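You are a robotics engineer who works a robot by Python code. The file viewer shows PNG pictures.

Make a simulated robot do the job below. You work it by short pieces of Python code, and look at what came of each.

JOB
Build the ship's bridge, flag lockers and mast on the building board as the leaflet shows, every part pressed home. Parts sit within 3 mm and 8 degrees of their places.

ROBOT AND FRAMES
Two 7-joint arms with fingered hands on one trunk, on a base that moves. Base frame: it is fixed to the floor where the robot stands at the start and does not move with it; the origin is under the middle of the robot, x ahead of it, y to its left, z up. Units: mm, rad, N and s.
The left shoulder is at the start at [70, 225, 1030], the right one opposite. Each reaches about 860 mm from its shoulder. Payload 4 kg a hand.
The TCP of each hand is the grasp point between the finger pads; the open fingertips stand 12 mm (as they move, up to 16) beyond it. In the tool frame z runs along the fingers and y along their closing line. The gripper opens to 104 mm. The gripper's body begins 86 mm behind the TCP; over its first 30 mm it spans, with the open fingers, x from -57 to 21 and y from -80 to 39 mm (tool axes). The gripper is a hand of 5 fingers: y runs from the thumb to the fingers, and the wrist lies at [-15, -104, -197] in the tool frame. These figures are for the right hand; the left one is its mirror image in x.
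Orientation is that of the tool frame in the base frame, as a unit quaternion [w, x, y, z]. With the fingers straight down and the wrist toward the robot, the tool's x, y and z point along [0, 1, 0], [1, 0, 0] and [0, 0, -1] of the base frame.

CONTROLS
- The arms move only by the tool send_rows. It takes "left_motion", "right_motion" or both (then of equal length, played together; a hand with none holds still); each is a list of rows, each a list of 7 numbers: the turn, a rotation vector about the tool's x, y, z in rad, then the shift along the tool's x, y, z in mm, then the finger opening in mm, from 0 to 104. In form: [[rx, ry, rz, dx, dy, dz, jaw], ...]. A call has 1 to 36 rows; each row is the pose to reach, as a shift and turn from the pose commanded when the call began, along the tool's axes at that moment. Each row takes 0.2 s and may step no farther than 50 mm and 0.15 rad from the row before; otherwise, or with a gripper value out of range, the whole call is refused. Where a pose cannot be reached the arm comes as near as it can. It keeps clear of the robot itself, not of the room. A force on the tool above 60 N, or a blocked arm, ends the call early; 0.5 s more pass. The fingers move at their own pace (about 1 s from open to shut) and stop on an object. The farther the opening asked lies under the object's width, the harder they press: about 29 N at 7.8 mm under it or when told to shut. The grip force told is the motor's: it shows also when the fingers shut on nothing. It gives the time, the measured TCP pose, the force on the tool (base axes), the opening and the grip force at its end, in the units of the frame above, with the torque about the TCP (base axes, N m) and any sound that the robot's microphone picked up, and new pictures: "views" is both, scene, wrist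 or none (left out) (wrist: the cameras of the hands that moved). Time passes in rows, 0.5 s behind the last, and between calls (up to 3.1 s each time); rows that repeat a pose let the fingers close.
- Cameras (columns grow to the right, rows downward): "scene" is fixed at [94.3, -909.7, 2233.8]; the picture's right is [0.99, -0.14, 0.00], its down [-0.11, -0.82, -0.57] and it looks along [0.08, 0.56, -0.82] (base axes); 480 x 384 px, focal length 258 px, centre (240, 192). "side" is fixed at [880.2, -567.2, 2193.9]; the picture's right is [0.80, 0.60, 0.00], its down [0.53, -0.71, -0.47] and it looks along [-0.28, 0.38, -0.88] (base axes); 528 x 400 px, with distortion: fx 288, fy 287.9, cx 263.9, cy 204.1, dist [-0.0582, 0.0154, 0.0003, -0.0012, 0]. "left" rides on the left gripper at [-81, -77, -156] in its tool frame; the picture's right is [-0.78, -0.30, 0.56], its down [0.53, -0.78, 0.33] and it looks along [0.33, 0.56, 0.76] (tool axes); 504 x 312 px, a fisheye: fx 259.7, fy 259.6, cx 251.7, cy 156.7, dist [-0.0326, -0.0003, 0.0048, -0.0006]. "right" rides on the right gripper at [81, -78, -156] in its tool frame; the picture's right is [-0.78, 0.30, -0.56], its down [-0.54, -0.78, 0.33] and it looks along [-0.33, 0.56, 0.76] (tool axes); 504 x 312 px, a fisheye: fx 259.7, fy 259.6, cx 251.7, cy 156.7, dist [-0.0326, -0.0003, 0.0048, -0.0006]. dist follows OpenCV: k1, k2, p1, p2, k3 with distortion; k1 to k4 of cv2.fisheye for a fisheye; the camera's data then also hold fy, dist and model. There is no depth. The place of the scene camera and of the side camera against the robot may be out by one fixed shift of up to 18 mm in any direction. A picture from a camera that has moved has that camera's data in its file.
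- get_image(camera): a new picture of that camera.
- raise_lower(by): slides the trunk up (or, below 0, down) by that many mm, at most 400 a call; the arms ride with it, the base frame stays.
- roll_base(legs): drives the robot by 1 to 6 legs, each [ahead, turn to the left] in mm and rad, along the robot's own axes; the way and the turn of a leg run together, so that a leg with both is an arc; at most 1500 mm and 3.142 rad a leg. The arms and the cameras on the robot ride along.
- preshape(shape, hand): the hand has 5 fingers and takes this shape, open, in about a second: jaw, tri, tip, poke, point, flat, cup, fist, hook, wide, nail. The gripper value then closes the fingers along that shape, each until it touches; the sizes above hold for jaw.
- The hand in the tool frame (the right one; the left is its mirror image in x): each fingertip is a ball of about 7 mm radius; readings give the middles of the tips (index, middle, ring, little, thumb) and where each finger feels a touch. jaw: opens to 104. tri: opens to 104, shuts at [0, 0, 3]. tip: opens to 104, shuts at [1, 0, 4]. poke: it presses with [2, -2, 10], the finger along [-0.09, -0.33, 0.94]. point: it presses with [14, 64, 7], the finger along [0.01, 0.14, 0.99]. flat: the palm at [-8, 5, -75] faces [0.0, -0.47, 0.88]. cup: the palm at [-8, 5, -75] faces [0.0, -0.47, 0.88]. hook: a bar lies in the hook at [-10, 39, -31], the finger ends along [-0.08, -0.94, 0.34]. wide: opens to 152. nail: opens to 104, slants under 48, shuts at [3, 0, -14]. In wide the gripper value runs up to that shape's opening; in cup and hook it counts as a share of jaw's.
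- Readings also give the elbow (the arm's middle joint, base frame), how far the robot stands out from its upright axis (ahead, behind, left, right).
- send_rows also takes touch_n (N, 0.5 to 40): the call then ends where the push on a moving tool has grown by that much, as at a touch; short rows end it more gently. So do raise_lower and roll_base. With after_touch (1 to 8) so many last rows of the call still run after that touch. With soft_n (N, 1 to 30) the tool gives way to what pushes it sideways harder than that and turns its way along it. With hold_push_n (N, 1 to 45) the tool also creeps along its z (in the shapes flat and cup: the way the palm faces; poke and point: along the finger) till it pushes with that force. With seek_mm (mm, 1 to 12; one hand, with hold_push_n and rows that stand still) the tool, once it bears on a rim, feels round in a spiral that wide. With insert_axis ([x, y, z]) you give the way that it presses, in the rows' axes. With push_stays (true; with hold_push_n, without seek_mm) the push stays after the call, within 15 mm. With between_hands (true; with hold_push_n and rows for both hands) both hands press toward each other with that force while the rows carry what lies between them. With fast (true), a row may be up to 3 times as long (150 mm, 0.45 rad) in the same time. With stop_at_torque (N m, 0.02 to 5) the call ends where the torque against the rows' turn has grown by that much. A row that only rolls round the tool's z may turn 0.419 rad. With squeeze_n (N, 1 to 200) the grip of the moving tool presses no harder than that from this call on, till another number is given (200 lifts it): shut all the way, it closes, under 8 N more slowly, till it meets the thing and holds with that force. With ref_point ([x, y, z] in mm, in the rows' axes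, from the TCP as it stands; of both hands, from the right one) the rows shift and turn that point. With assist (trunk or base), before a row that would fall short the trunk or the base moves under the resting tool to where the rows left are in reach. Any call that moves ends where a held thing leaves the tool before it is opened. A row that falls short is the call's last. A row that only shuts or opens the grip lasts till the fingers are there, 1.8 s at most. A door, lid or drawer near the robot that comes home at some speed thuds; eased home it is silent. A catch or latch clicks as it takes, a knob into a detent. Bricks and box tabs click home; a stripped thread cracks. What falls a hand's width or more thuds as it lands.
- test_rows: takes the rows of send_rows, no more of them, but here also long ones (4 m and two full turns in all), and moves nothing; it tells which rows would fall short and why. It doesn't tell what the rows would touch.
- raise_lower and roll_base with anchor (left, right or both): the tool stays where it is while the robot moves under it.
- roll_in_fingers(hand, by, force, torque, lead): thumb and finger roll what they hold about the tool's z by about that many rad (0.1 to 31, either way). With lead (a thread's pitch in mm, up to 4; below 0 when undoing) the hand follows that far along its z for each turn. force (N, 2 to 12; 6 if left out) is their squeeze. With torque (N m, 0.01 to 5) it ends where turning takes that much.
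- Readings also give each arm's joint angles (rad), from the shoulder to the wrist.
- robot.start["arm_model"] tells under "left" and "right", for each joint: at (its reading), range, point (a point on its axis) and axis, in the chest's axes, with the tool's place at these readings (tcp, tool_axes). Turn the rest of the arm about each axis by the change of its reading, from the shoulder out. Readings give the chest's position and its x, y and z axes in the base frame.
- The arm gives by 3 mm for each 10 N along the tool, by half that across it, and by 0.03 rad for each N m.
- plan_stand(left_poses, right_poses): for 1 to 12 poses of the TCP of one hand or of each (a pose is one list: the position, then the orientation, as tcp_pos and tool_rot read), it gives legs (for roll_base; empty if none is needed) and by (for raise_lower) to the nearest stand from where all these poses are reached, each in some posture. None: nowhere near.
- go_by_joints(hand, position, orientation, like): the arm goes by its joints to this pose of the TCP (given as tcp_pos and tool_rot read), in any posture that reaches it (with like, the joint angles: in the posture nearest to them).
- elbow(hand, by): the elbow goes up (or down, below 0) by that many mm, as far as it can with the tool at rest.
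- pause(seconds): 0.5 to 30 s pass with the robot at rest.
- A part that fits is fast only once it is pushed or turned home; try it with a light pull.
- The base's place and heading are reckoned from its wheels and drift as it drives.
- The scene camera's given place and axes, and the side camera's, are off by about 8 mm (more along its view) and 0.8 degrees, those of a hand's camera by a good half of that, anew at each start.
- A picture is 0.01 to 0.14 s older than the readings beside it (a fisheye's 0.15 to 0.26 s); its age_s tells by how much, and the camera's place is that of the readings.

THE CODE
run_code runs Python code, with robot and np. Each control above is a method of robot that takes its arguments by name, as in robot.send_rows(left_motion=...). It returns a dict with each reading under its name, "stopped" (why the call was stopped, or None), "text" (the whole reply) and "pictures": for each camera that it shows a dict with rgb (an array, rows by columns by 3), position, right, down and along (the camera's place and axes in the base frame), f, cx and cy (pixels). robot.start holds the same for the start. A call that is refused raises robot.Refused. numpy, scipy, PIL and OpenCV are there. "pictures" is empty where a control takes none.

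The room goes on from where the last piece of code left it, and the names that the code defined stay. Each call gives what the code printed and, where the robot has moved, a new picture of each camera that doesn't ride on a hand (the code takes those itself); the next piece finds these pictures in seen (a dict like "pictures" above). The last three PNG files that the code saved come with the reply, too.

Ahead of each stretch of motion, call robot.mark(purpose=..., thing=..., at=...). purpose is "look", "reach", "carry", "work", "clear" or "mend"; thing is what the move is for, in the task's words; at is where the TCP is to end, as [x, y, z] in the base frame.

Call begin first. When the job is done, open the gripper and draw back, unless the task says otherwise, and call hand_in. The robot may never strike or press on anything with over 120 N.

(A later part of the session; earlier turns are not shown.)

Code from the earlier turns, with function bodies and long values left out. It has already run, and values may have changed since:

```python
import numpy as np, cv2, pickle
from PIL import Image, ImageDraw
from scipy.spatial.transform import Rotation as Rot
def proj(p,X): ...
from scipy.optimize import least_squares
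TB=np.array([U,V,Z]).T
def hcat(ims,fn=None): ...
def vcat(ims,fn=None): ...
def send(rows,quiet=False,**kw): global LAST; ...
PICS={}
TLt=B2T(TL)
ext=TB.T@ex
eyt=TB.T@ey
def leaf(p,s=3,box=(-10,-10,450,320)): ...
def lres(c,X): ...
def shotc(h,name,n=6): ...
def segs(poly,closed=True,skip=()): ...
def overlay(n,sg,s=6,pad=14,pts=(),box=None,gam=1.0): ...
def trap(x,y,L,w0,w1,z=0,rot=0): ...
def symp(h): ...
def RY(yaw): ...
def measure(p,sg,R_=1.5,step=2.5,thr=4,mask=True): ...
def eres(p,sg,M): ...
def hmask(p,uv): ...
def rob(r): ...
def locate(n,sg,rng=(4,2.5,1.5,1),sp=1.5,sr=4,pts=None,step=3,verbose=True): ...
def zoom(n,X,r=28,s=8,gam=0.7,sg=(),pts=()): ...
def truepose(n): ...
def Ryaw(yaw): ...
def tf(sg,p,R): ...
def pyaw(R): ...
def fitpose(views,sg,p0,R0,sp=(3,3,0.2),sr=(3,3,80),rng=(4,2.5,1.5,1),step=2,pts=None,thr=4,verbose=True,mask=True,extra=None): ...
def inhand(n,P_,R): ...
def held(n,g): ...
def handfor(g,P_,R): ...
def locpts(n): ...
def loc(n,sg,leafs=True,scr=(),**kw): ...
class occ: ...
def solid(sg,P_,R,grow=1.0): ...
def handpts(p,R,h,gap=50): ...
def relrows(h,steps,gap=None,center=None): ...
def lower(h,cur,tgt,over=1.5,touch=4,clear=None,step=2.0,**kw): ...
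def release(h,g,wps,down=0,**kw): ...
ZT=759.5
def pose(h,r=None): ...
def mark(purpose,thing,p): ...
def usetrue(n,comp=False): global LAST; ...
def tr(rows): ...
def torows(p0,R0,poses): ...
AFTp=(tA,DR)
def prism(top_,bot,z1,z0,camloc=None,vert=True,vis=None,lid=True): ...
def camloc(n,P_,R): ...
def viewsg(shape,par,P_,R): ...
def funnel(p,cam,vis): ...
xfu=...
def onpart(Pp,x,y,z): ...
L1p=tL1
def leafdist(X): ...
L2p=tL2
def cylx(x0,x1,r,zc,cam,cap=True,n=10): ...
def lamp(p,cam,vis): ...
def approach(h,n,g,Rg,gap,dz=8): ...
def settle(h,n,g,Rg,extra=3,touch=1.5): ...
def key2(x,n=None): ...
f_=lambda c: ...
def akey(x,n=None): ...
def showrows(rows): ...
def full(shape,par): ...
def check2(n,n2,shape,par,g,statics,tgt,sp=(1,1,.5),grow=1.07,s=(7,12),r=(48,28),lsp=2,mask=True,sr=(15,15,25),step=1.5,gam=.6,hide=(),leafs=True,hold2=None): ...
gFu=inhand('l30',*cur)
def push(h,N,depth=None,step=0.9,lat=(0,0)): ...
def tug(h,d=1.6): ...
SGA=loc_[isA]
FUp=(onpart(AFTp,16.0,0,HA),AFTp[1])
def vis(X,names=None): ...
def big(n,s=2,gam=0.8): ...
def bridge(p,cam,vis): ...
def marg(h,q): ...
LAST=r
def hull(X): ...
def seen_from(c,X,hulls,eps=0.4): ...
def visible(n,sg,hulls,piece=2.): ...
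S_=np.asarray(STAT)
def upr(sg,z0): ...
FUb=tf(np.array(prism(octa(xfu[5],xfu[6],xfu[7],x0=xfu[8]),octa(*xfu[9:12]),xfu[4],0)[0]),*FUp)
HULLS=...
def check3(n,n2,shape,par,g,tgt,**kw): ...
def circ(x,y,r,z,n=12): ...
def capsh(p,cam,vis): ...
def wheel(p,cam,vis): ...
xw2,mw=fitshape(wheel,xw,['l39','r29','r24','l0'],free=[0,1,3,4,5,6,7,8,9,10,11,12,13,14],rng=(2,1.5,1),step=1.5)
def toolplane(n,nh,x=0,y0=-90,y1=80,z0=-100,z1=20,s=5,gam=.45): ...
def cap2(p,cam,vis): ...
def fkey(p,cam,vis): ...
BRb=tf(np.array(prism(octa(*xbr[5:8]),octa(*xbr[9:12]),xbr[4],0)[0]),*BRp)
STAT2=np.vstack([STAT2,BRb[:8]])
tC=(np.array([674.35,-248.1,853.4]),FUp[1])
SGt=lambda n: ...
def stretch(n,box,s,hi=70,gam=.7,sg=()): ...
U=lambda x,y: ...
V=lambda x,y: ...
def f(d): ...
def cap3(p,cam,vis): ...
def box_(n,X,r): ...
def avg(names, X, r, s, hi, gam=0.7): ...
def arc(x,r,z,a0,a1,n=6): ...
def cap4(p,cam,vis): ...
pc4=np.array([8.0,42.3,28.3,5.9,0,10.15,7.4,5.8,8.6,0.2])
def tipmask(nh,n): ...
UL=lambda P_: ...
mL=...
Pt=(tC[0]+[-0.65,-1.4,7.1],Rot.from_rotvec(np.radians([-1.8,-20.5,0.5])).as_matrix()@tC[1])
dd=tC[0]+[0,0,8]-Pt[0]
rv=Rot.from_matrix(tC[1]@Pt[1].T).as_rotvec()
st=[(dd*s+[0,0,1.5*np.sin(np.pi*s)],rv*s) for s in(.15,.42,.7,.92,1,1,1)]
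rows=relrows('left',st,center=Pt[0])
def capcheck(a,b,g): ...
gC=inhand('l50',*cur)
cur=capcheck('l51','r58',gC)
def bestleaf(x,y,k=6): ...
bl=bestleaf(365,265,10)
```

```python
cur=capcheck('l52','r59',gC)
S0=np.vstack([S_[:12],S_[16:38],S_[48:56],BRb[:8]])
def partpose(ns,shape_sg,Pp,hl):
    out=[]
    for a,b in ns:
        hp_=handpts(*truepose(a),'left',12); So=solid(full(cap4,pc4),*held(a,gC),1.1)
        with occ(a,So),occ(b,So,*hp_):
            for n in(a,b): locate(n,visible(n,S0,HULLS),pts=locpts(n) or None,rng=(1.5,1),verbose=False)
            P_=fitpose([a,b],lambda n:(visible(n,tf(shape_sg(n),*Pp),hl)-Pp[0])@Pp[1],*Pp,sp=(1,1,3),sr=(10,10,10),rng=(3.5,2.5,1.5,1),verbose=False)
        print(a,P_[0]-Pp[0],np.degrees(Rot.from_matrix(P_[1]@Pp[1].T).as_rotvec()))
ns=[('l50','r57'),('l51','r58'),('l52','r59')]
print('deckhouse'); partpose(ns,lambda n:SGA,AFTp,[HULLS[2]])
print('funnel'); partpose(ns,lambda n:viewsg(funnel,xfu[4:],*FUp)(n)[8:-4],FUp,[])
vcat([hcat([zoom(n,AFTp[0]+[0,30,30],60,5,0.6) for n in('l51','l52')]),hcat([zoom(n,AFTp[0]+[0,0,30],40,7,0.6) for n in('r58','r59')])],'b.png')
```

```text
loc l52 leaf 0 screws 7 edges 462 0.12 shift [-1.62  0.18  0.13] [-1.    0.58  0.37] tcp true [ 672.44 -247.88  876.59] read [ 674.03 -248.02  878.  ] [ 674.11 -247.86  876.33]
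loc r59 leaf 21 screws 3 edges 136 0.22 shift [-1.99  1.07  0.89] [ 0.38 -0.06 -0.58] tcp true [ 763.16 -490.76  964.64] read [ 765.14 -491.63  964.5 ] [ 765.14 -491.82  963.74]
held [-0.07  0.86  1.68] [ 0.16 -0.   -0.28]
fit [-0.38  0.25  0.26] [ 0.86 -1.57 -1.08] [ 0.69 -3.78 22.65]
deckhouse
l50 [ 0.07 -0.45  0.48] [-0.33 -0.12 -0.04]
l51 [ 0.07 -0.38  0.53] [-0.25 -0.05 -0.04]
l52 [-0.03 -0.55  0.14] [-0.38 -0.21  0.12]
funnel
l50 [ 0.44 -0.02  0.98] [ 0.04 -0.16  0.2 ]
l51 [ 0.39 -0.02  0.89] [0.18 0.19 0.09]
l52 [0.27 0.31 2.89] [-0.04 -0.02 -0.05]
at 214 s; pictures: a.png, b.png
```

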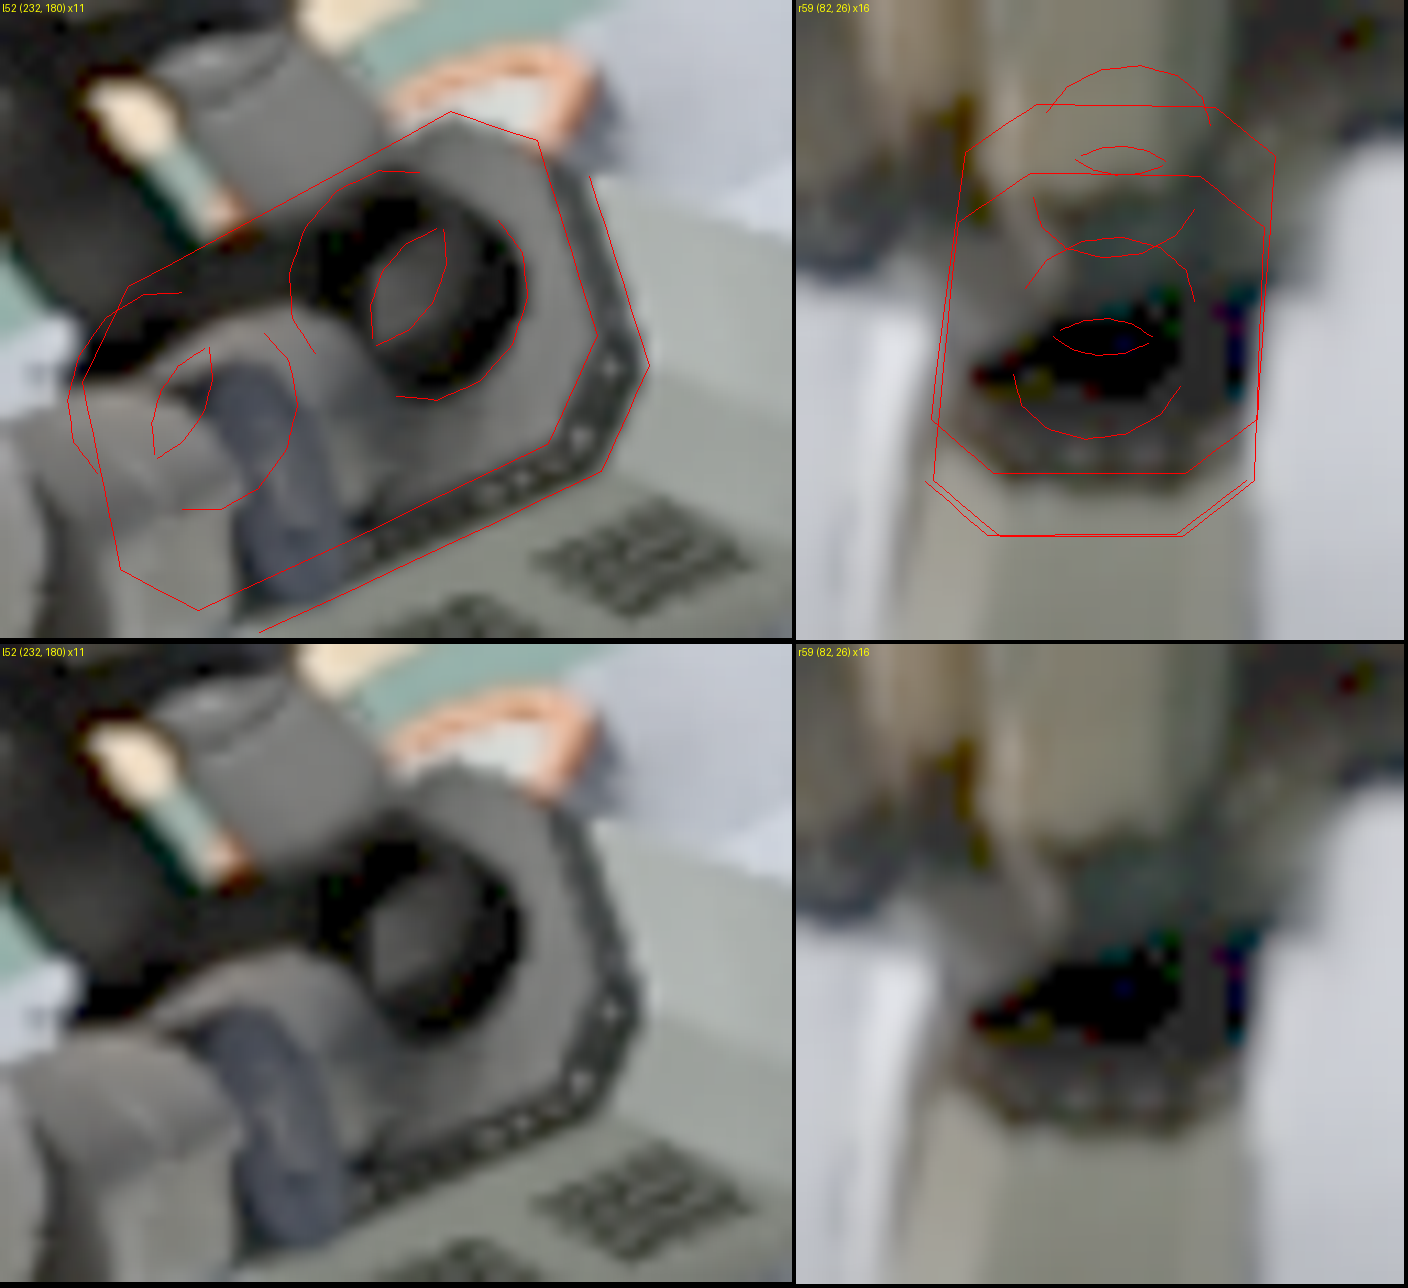

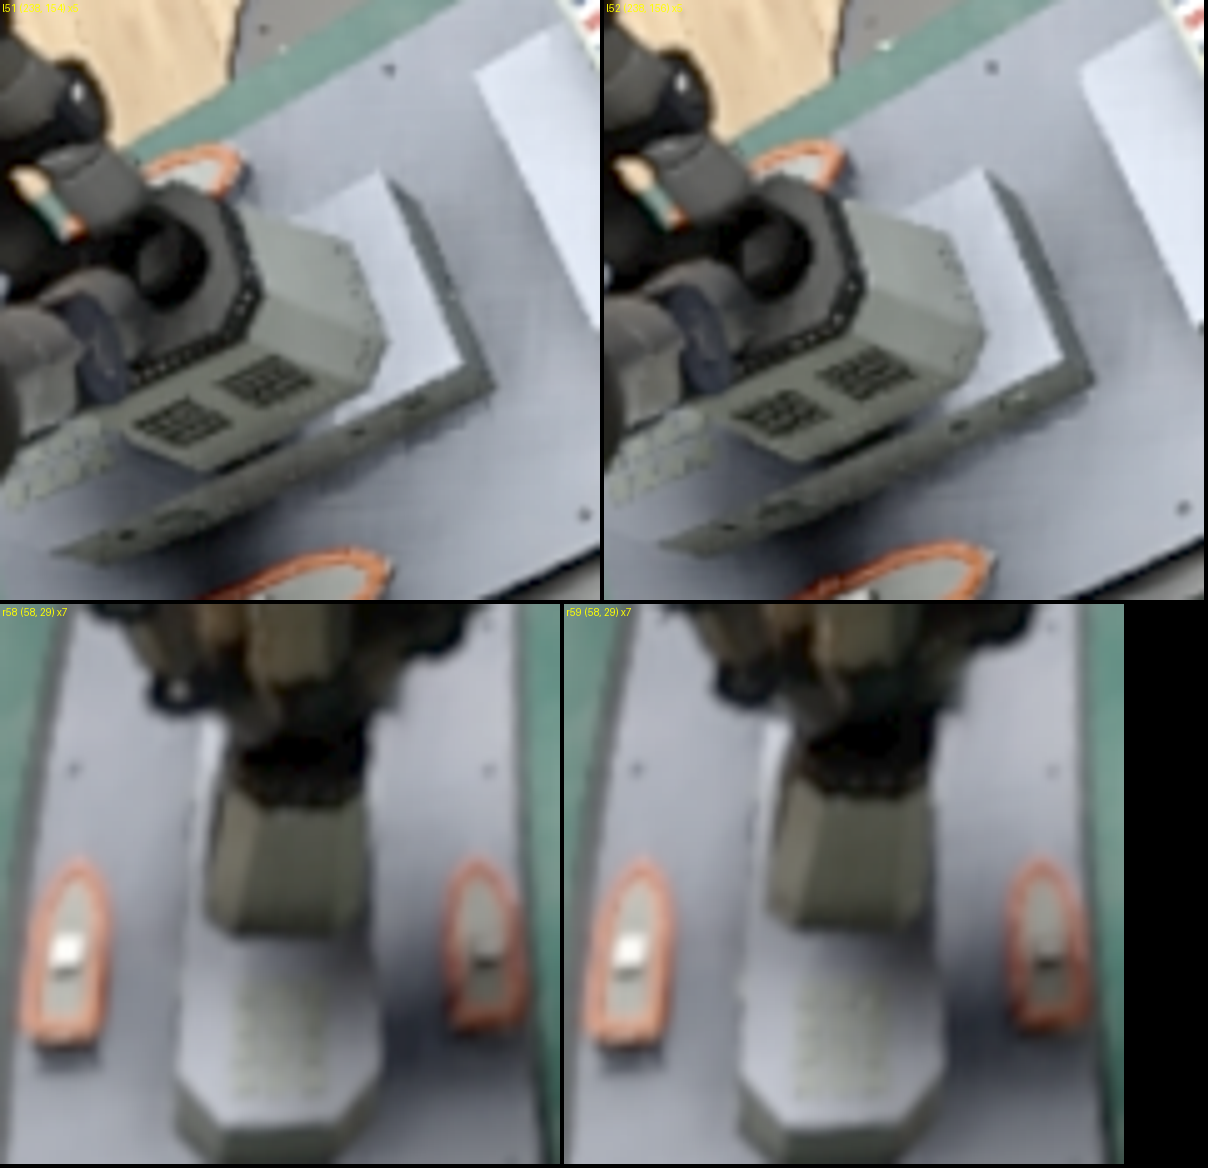

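```python
p0,R0=usetrue('l52')
Rg=RY(179.2); gp=onpart(FUp,0,0,30)+Rg@[0,2.3,0]
a=p0+[0,-0.6,-2.2]
ps=[(p0+[0,-0.4,-1.5],R0,0),(a,R0,0),(a,R0,46)]
for s,t in [(.35,.15),(.8,.45),(1,.8),(1,1),(1,1)]:
    Q=Rot.from_rotvec(Rot.from_matrix(Rg@R0.T).as_rotvec()*s).as_matrix()
    ps.append((np.r_[a[:2]+(gp-a)[:2]*s,a[2]+(gp[2]-a[2])*t],Q@R0,46))
rows={'left_motion':torows(p0,R0,ps)}; print(gp)
mark('mend','funnel',gp); r=send(rows)
shotc('left','l53'); shotc('right','r60')
A=np.vstack([full(funnel,xfu[4:]),np.asarray(full(cap4,pc4))+[xfu[8],0,xfu[4]]])
with occ('l53',solid(A,*FUp,1.05)): loc('l53',visible('l53',STAT2,HULLS),sp=2)
print(inhand('l53',*FUp)[0],LAST['left_fingertips'])
hcat([zoom('l53',FUp[0]+[0,0,25],60,6,.6,sg=FUb),zoom('r60',FUp[0]+[0,0,20],40,8,.6)],'a.png')
```

```text
true l52 [ 672.4  -247.92  876.64] [-179.24   -5.64   -1.78]
[ 672.15 -245.96  845.44]
t 217.3 stopped  
  left T [ 674.5  -246.28  846.8 ] ypr [179.34   0.07   0.09] F [-1.01 -0.66  0.7 ] Fm  gap 45.5 grip 0.1 q [1.075, -0.047, -1.628, 1.234, 1.733, -1.559, -1.868] 
   touch None
loc l53 leaf 0 screws 7 edges 488 0.14 shift [ 0.1   1.04 -0.09] [-1.98  1.72  0.94] tcp true [ 673.09 -245.7   846.6 ] read [ 674.5  -246.28  846.8 ] [ 673.18 -246.34  846.39]
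[ 0.19 -1.39 31.16] [[-8.8, 29.2, 3.9], [8.1, 29.7, 4.4], [25.7, -6.4, -54.6], [36.0, -8.3, -61.0], [-0.2, -30.4, 3.4]]
at 217 s; pictures: scene, side, a.png
```

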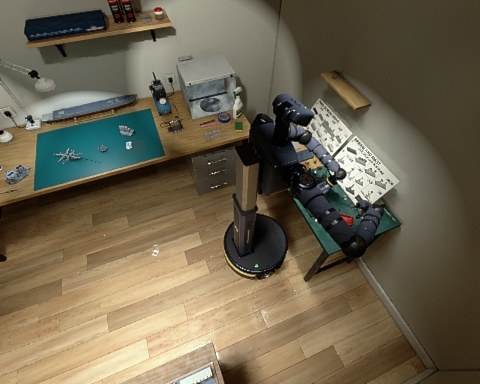

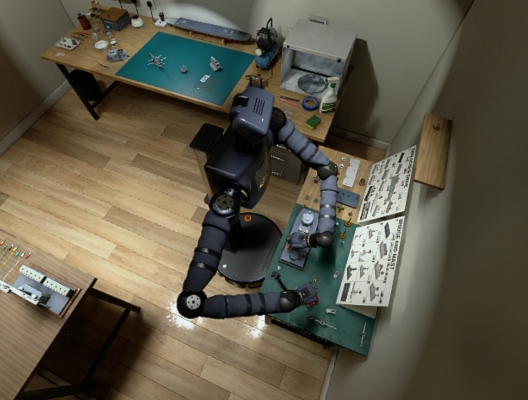

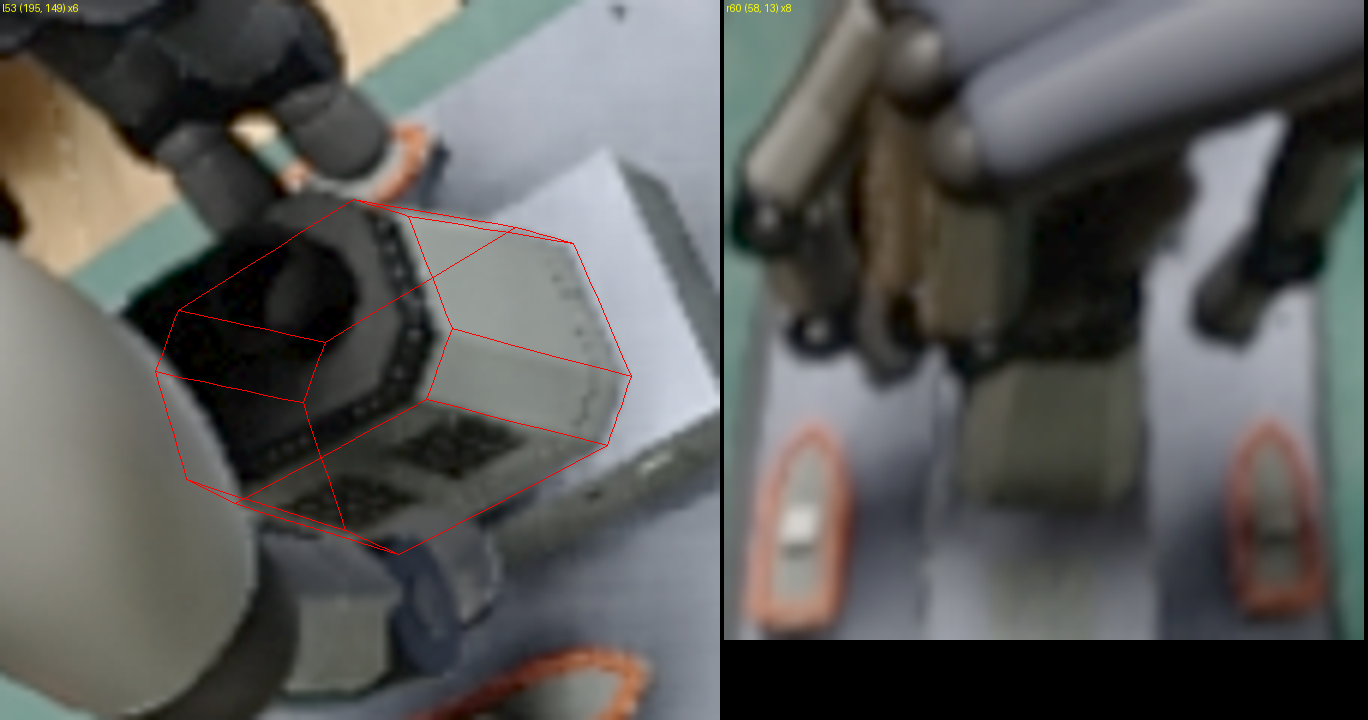

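```python
r=send(relrows('left',[([-0.7,0,-0.8],None,40),([-0.7,0,-0.8],None,0),([-0.7,0,-0.8],None,0)]),squeeze_n=18)
if 'heard' not in r:
    r=send(relrows('left',[([0,0,z],None) for z in (4,9,11,9,8,8)]))
    shotc('left','l54'); shotc('right','r61')
    def funcap(p,cam,vis):
        sg,vis=funnel(p,cam,vis); return sg[8:-4],vis
    gFu=(np.array([0.2,-2.1,30.3]),gFu[1])
    cur=check3('l54','r61',funcap,xfu[4:],gFu,FUp,r=(48,30),s=(5,8),hide=(solid(A,FUp[0]+[0,0,8],FUp[1],1.05),) if 0 else ())
```

```text
t 218.9 stopped  
  left T [ 673.48 -246.21  844.7 ] ypr [179.34   0.07   0.09] F [-0.17  0.15  0.6 ] Fm [-0.45 -0.    0.23] gap 25.4 grip 17.8 q [1.073, -0.049, -1.63, 1.23, 1.731, -1.557, -1.868] 
   touch [[-9.3, 14.0, 5.4], [9.1, 13.9, 4.3], None, None, [-0.2, -16.7, 3.0]]
t 220.2 stopped  
  left T [ 675.04 -244.66  853.7 ] ypr [179.34   0.07   0.09] F [-0.84 -0.81 -0.3 ] Fm  gap 24.7 grip 18.0 q [1.082, -0.044, -1.62, 1.25, 1.738, -1.567, -1.855] 
   touch [[-8.0, 12.8, 5.5], [8.5, 12.6, 4.1], None, None, [-0.3, -17.7, 2.6]]
loc l54 leaf 0 screws 7 edges 488 0.14 shift [-0.77  0.77  0.46] [-3.12  1.19  0.08] tcp true [ 672.56 -245.37  854.2 ] read [ 675.04 -244.66  853.7 ] [ 673.5  -245.63  853.4 ]
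held [0.16 0.31 8.46] [ 1.52 -0.5   1.32]
pose [ 674.88 -246.75  823.82] ypr [-0.36 -0.76  1.55] d [  0.26  -1.07  -0.08   0.55  -4.6  -15.67] sd [ 0.25  0.2   0.47 11.6  10.35  8.26] [(74, 0.21)]
off target 1 [ 0.42 -0.76  8.38] [ 1.54 -0.77  0.42]
loc r61 leaf 21 screws 2 edges 118 0.22 shift [-1.82  1.21  0.78] [ 0.57  0.12 -0.87] tcp true [ 763.19 -490.7   964.52] read [ 765.02 -491.7   964.5 ] [ 765.04 -491.9   963.76]
pose [ 675.62 -245.93  826.42] ypr [-0.69 -0.71  1.31] d [ 0.74  0.82  2.6  -4.12  0.83 -5.74] sd [ 0.15  0.17  0.25 10.63  8.82  3.84] [(73, 0.22), (47, 0.14)]
off target 2 [ 1.16  0.06 10.98] [ 1.3  -0.73  0.09]
at 220 s; pictures: scene, side, a.png
```

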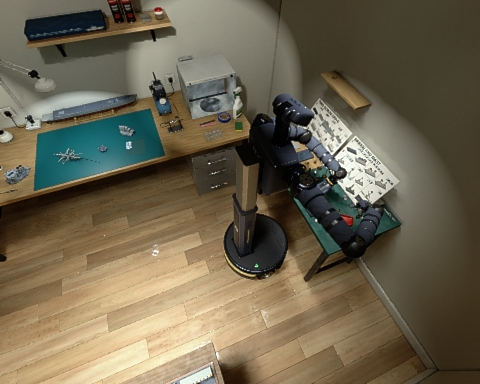

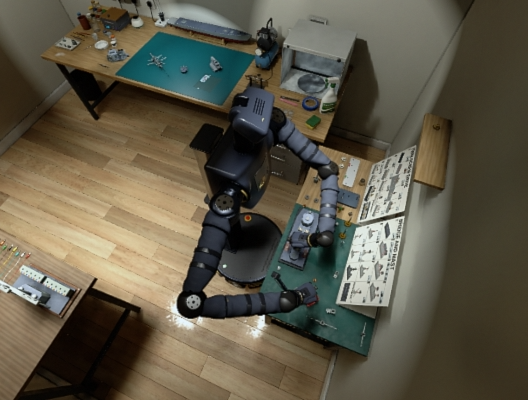

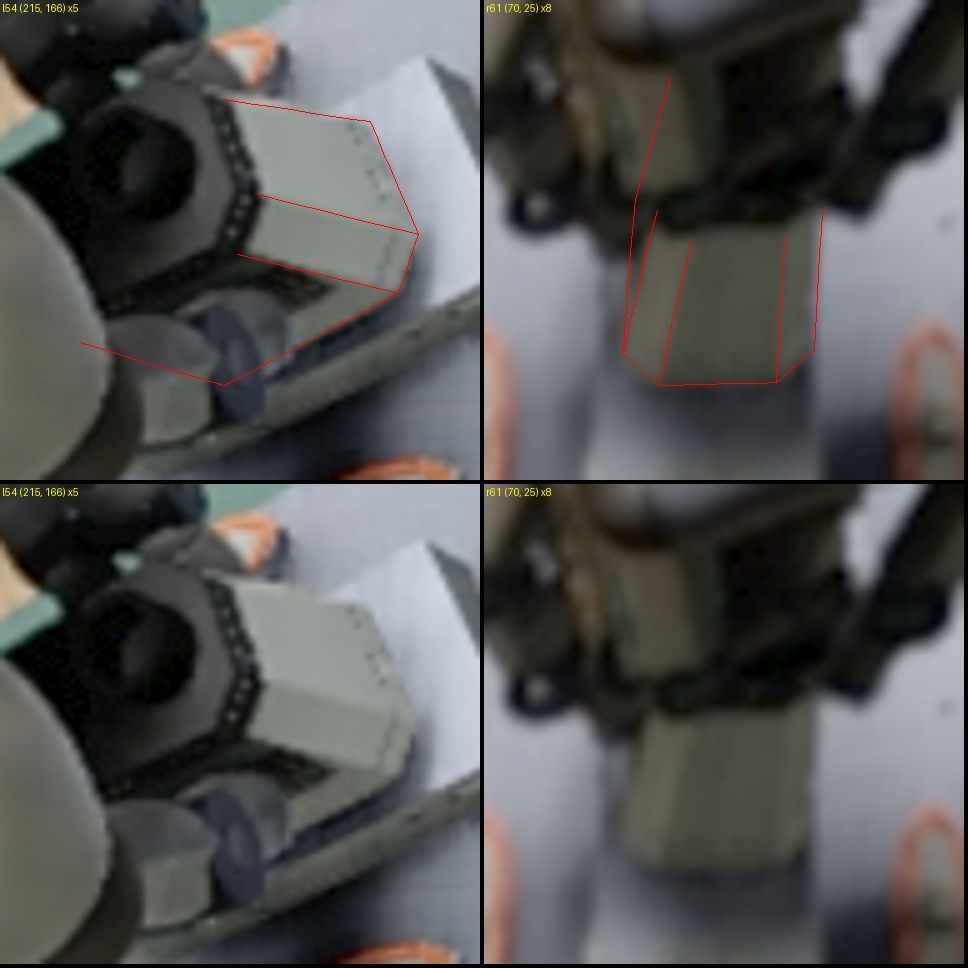

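```python
c2=(FUp[0]+[0.5,-0.25,9.3],Rot.from_rotvec(np.radians([0.9,-0.5,0.1])).as_matrix()@FUp[1])
r=lower('left',c2,FUp,touch=4.5,over=4.5,step=1.8)
```

```text
shift [-0.5   0.25 -9.3 ] turn [-0.9  0.5 -0.1]
t 221.8 stopped stopped in row 5 (left hand): the force on the tool changed by as much as was asked; the c 
  left T [ 673.95 -246.03  850.6 ] ypr [179.34  -0.39   1.17] F [ 0.5  -0.45  0.3 ] Fm  gap 24.7 grip 17.4 q [1.072, -0.038, -1.616, 1.25, 1.735, -1.559, -1.868] 
   touch [[-7.6, 13.0, 5.3], [8.3, 13.4, 3.7], None, None, [-0.5, -18.1, 3.3]]
at 222 s; pictures: scene, side
```

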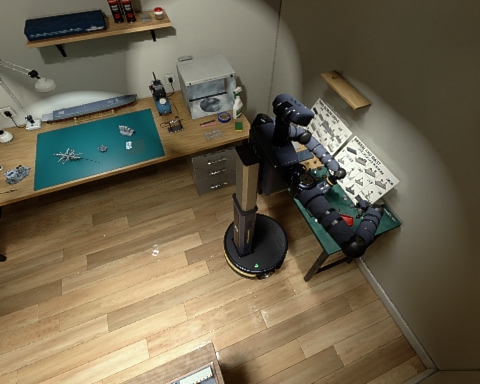

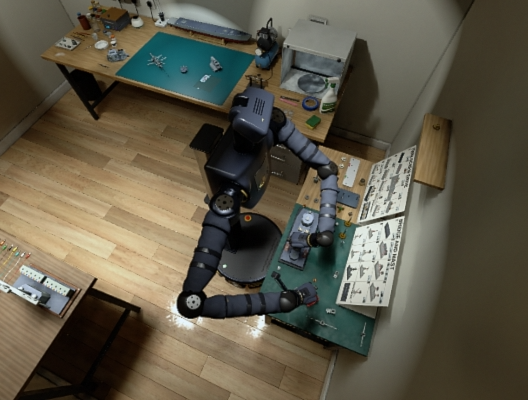

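```python
g_=inhand('l54',*c2)
shotc('left','l55'); shotc('right','r62')
cur=check3('l55','r62',funcap,xfu[4:],g_,FUp,r=(48,30),s=(5,8))
print('--- seated, for comparison')
for a,b in (('l53','r60'),('l51','r58')):
    loc(b,visible(b,STAT2,HULLS),sp=2)
    P_=fitpose([a,b],viewsg(funcap,xfu[4:],*FUp),*FUp,sp=(1.5,1.5,1.5),sr=(15,15,25),rng=(2,1.5,1),step=1.5,verbose=False); print(P_[0]-FUp[0],np.degrees(Rot.from_matrix(P_[1]@FUp[1].T).as_rotvec()))
```

```text
loc l55 leaf 0 screws 7 edges 495 0.13 shift [-1.36  0.57 -1.08] [-2.57  1.39 -0.41] tcp true [ 670.83 -246.63  849.91] read [ 673.95 -246.03  850.6 ] [ 672.43 -246.81  850.66]
held [-1.41 -1.97  5.01] [ 0.03 -0.14  0.09]
pose [ 672.9  -247.96  820.38] ypr [-1.24  0.48  0.68] d [-0.15 -0.   -0.07 11.52 10.77 -9.92] sd [ 0.26  0.21  0.46 11.84 10.35  8.28] [(69, 0.18)]
off target 1 [-1.56 -1.97  4.94] [ 0.68  0.47 -0.48]
loc r62 leaf 21 screws 2 edges 118 0.21 shift [-1.62  1.08  0.68] [ 0.4  -0.05 -0.82] tcp true [ 763.25 -490.7   964.44] read [ 764.95 -491.58  964.5 ] [ 764.87 -491.75  963.76]
pose [ 673.32 -247.58  821.34] ypr [-0.95  0.55  0.88] d [0.42 0.38 0.96 3.61 1.12 5.02] sd [ 0.18  0.19  0.38 11.3   9.21  4.02] [(69, 0.2), (30, 0.16)]
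off target 2 [-1.14 -1.59  5.9 ] [ 0.89  0.54 -0.19]
--- seated, for comparison
loc r60 leaf 21 screws 2 edges 183 0.32 shift [-1.9   1.21  0.54] [ 0.65 -0.91 -0.93] tcp true [ 763.19 -490.7   964.41] read [ 765.02 -491.7   964.5 ] [ 764.95 -491.9   963.76]
[ 0.28 -0.29  1.41] [0.03 0.61 0.14]
loc r58 leaf 22 screws 5 edges 178 0.19 shift [-2.09  1.33  0.64] [ 0.24 -0.48 -0.96] tcp true [ 762.75 -490.83  964.45] read [ 764.75 -491.94  964.4 ] [ 764.78 -492.09  963.77]
[ 0.44 -0.03  0.85] [ 0.25 -0.23 -0.13]
at 222 s; pictures: a.png
```

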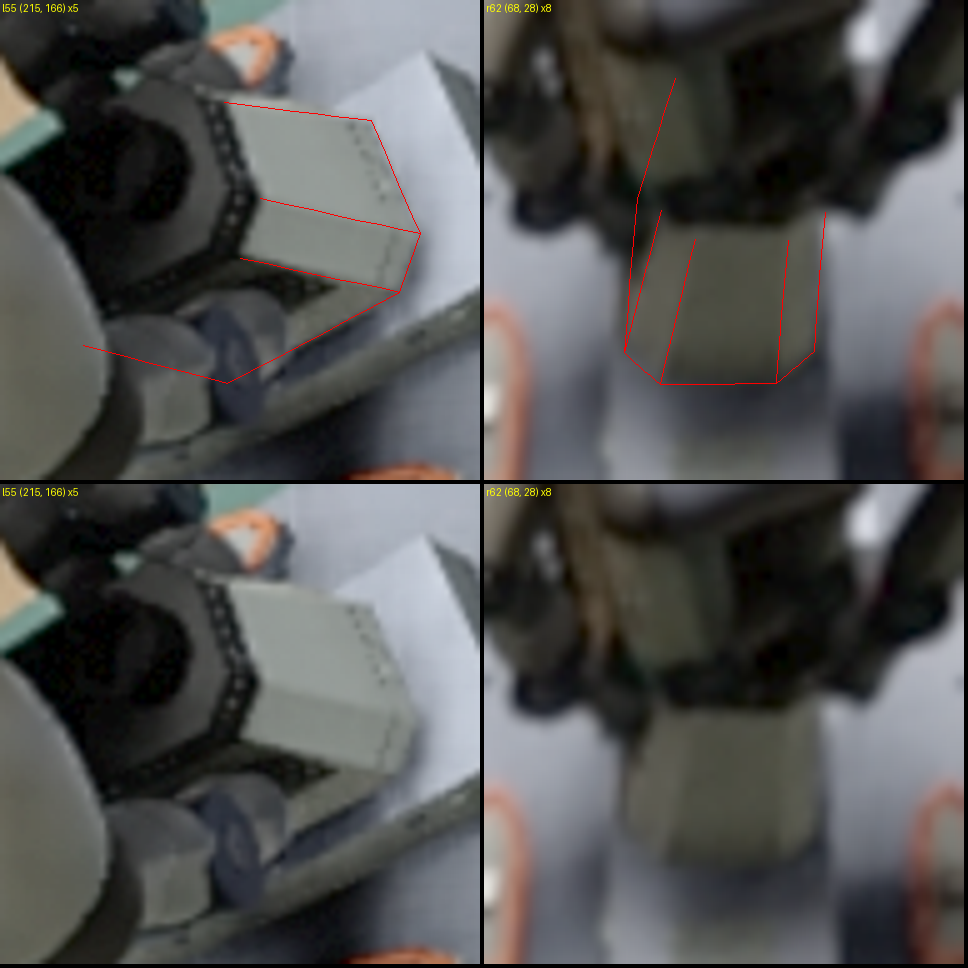

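```python
st=[([0.9,1.0,0.4],None),([1.5,1.6,0.4],None)]+[([1.5,1.6,-z],None) for z in (0.6,2,3.6,5.2,6.6,8,9.4)]
r=send(relrows('left',st),touch_n=4.5)
```

```text
t 224.1 stopped stopped in row 9 (left hand): the force on the tool changed by as much as was asked; the c HEARD snap
  left T [ 673.65 -246.36  844.7 ] ypr [179.5   -0.45   0.92] F [-1.41 -3.66  1.4 ] Fm  gap 23.9 grip 18.0 q [1.061, -0.037, -1.616, 1.236, 1.728, -1.557, -1.883] 
   touch [[-8.1, 13.7, 5.4], [9.6, 15.4, 3.4], None, None, [0.8, -17.1, 3.6]]
at 224 s; pictures: scene, side
```

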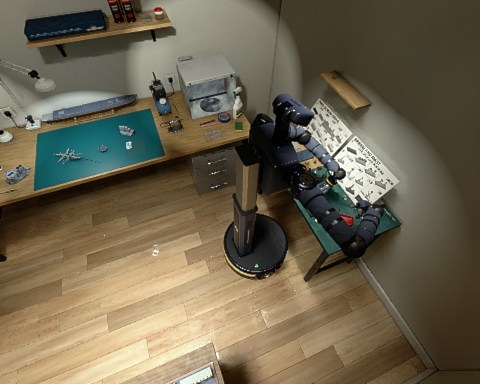

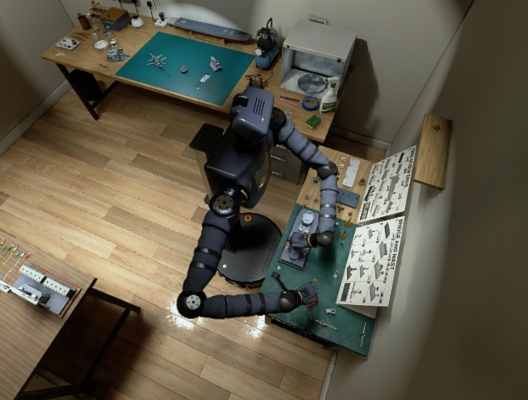

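```python
def tug(h,N=1.2):
    F=TB.T@np.array(LAST[h+'_contact_force']); d=np.r_[np.clip(F[:2]*0.12,-.6,.6),np.clip((F[2]+N)*0.3,0.2,1.5)]
    z0=pose(h)[0]; r=send(relrows(h,[(d*s,None) for s in (.6,1,1,1)])); print('asked',d,'rose',pose(h)[0]-z0); return r
r=tug('left')
# the leaflet's view from above: places along the ship, scaled by searchlight and funnel
px=dict(search=72,mast=290,domes=209,lock=505,fun=(826+906)/2,fwdaft=622,wh_aft=378,wh_fwd=157,br_fwd=143)
k=(248.1-50.3)/(px['fun']-px['search']); print(k,{a:round(-50.3-(b-px['search'])*k,1) for a,b in px.items()},L1p[0],L2p[0])
```

```text
t 225.0 stopped  
  left T [ 673.68 -246.26  844.9 ] ypr [179.5   -0.45   0.92] F [-1.54 -3.   -1.4 ] Fm [-1.28 -2.6  -1.1 ] gap 23.8 grip 18.0 q [1.061, -0.037, -1.616, 1.237, 1.728, -1.557, -1.881] 
   touch [[-8.5, 14.2, 5.6], [9.1, 14.1, 4.6], None, None, [0.9, -17.5, 3.9]]
asked [-0.17 -0.44  0.78] rose [0.03 0.1  0.2 ]
0.24911838790931992 {'search': -50.3, 'mast': -104.6, 'domes': -84.4, 'lock': -158.2, 'fun': -248.1, 'fwdaft': -187.3, 'wh_aft': -126.5, 'wh_fwd': -71.5, 'br_fwd': -68.0} [ 691.72 -158.51  817.48] [ 659.52 -158.14  817.49]
at 225 s; pictures: scene, side
```

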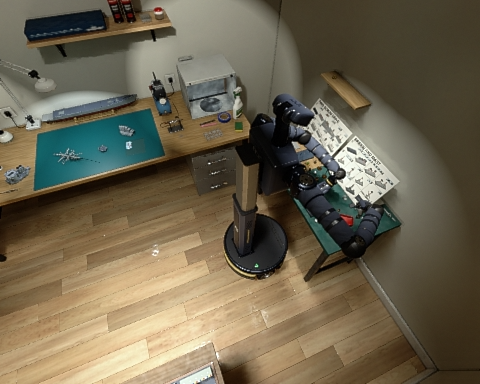

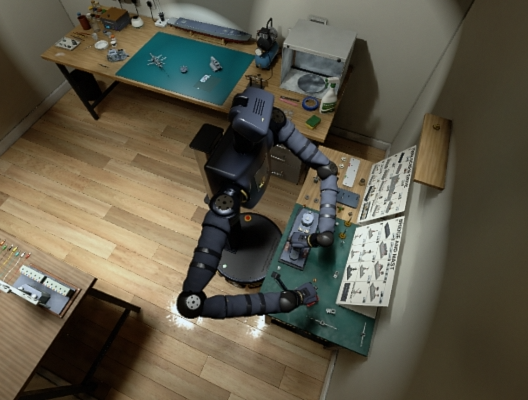

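```python
def wheel(p,cam,vis):
    H,L_,w,cx,cy,kx,kL,k0,k1,kh,ins=p
    o=lambda i: symp([(L_/2-i,w/2-cy-i*.5),(L_/2-cx-i*.5,w/2-i),(-L_/2+i,w/2-i)])
    sg,vis=prism(o(0),o(ins),H,0,cam,vis=vis,vert=False)
    return sg+segs(trap(kx,0,kL,k0,k1,H+kh)),vis
def joint(shape,par,free,views,Ps,sp=(3,3,1.0),sr=(4,4,30),rng=(2.5,1.5,1,1),step=1.5,thr=4,masks={},pw=.01):
    """one shape, with its own pose (Ps) in each group of views"""
    par=np.array(par,float); D=np.zeros((len(views),6)); sig=np.r_[sp,sr]; par0=par.copy()
    ps=lambda i,d:(Ps[i][0]+d[:3],Rot.from_rotvec(d[3:]*1e-3).as_matrix()@Ps[i][1])
    VIS={n:shape(par,camloc(n,*Ps[i]),None)[1] for i,g in enumerate(views) for n in g}
    mod=lambda par,i,d,n: tf(np.array(shape(par,None,VIS[n])[0]),*ps(i,d))
    for R_ in rng:
        Ms={}
        for i,g in enumerate(views):
            for n in g:
                with occ(n,*masks.get(n,())): Ms[n]=measure(PICS[n],mod(par,i,D[i],n),R_,step,thr)
        def f(y,lst=False):
            pp=par.copy(); pp[free]=y[:len(free)]; DD=y[len(free):].reshape(-1,6)
            r=[eres(PICS[n],mod(pp,i,DD[i],n),Ms[n]) for i,g in enumerate(views) for n in g if len(Ms[n])]
            if lst: return r
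            return np.concatenate([rob(e/.3)*.6 for e in r]+[(DD/sig).ravel(),(pp-par0)[free]*pw])
        s=least_squares(f,np.r_[par[free],D.ravel()]); par[free]=s.x[:len(free)]; D=s.x[len(free):].reshape(-1,6)
    sd=np.sqrt(np.diag(np.linalg.inv(s.jac.T@s.jac)))
    print('par',par,'\n sd',sd[:len(free)],[(len(e),float(np.median(np.abs(e)).round(2))) for e in f(s.x,True)])
    out=[ps(i,D[i]) for i in range(len(views))]
    for g,P_ in zip(views,out): print(' ',g,P_[0],pyaw(P_[1]))
    return par,out,{n:mod(par,i,D[i],n) for i,g in enumerate(views) for n in g}
Pw=(np.r_[xw2[:2],ZT],Ryaw(-61))
pw_,Pws,MS=joint(wheel,xw2[4:],[0,1,2,3,4,5,6,7,8,9,10],[['l39'],['l45'],['l46']],[Pw]*3,rng=(4,2.5,1.5,1,1))
hcat([zoom(n,(690,279,775),r_,s_,.7,sg=MS[n]) for n,r_,s_ in(('l39',38,7),('l45',56,5),('l46',70,4))],'a.png')
p0,R0=pose('left'); Rw=RY(-151); gw=np.array([689.8,278.8,ZT+14.5])+Rw@[0,1,0]; hw=gw+[0,0,42]
rows=release('left',44,[(p0+[0,0,62],R0,48),((730,-20,925),RY(-172),64),((735,190,928),RY(-158),72),(hw+[8,-8,70],Rw,72),(hw,Rw,72)],hold=2,blend=35)
tr(rows); showrows(rows)
```

```text
par [ 6.13 59.77 60.98 10.03 13.41 -6.34  9.82  4.85  9.49 10.03  0.48] 
 sd [2.61 0.71 0.73 0.23 0.3  0.12 0.19 0.27 0.28 0.31 0.22] [(204, 0.17), (232, 0.05), (286, 0.06)]
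  ['l39'] [691.23 278.16 759.92] [-60.95   0.16   0.09]
  ['l45'] [690.71 280.   758.18] [-60.86   0.06   0.1 ]
  ['l46'] [690.55 281.29 760.61] [-60.99   0.24  -0.01]
20 rows; every row is in reach
   674   -246    845    179     -0      1     44
   674   -246    868    179     -0      1     45
   675   -242    903    180     -0      1     48
   684   -204    910   -179     -0      1     51
   694   -163    914   -177     -0      1     54
   705   -121    917   -176     -0      0     57
   715    -79    920   -174     -0      0     60
   725    -38    924   -173     -0      0     63
   731      4    925   -170      0      0     65
   732     47    926   -168      0      0     67
   733     90    927   -165      0      0     68
   734    133    927   -162      0      0     70
   735    175    928   -159      0      0     71
   724    213    916   -156      0      0     72
   707    249    897   -153      0      0     72
   695    272    869   -151      0      0     72
   691    276    835   -151      0      0     72
   689    278    816   -151      0      0     72
   689    278    816   -151      0      0     72
   689    278    816   -151      0      0     72
at 225 s; pictures: scene, side, a.png
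```

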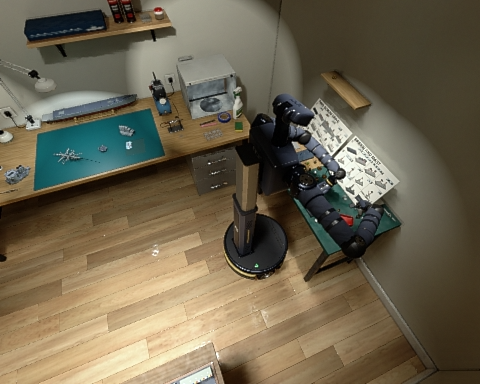

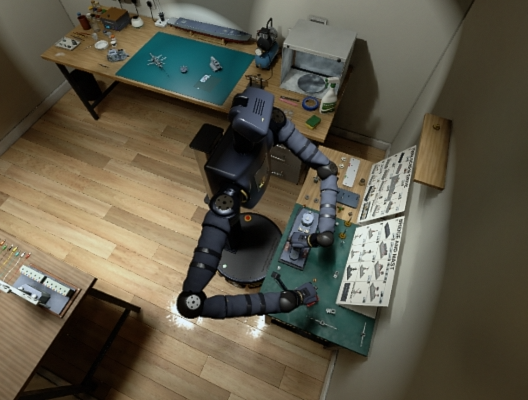

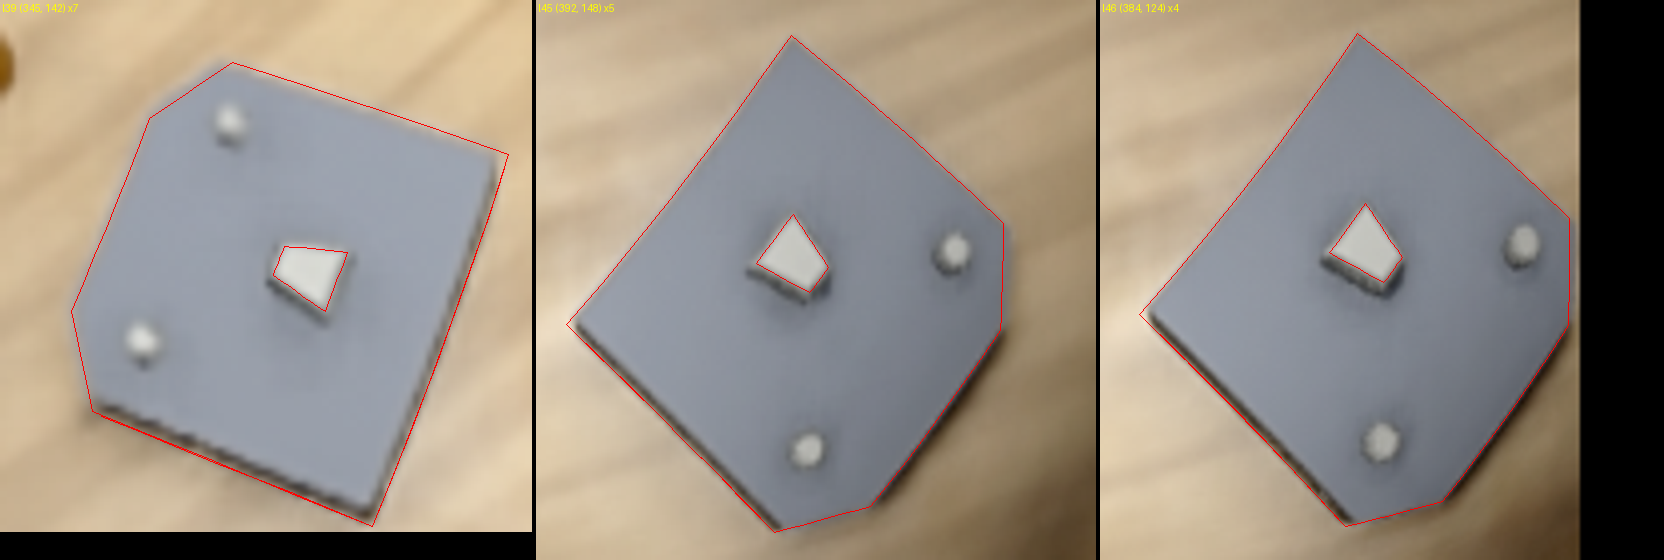

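```python
mark('reach','wheelhouse',gw); r=send(rows)
shotc('left','l56',8); shotc('right','r63')
big('l56',2.5).save('b.png')
hcat([zoom('l56',(690,279,772),52,8,.6),zoom('r63',(675,-180,840),60,7,.6)],'a.png')
```

```text
t 230.0 stopped  
  left T [688.97 282.22 816.2 ] ypr [-151.36   -0.36    0.03] F [ 0.54  0.47 -1.2 ] Fm [ 0.03  0.29 -0.22] gap 70.6 grip 0.2 q [0.953, 1.159, -1.525, 1.354, 1.852, -1.529, -2.531] 
   touch None
at 230 s; pictures: scene, side, b.png, a.png
```

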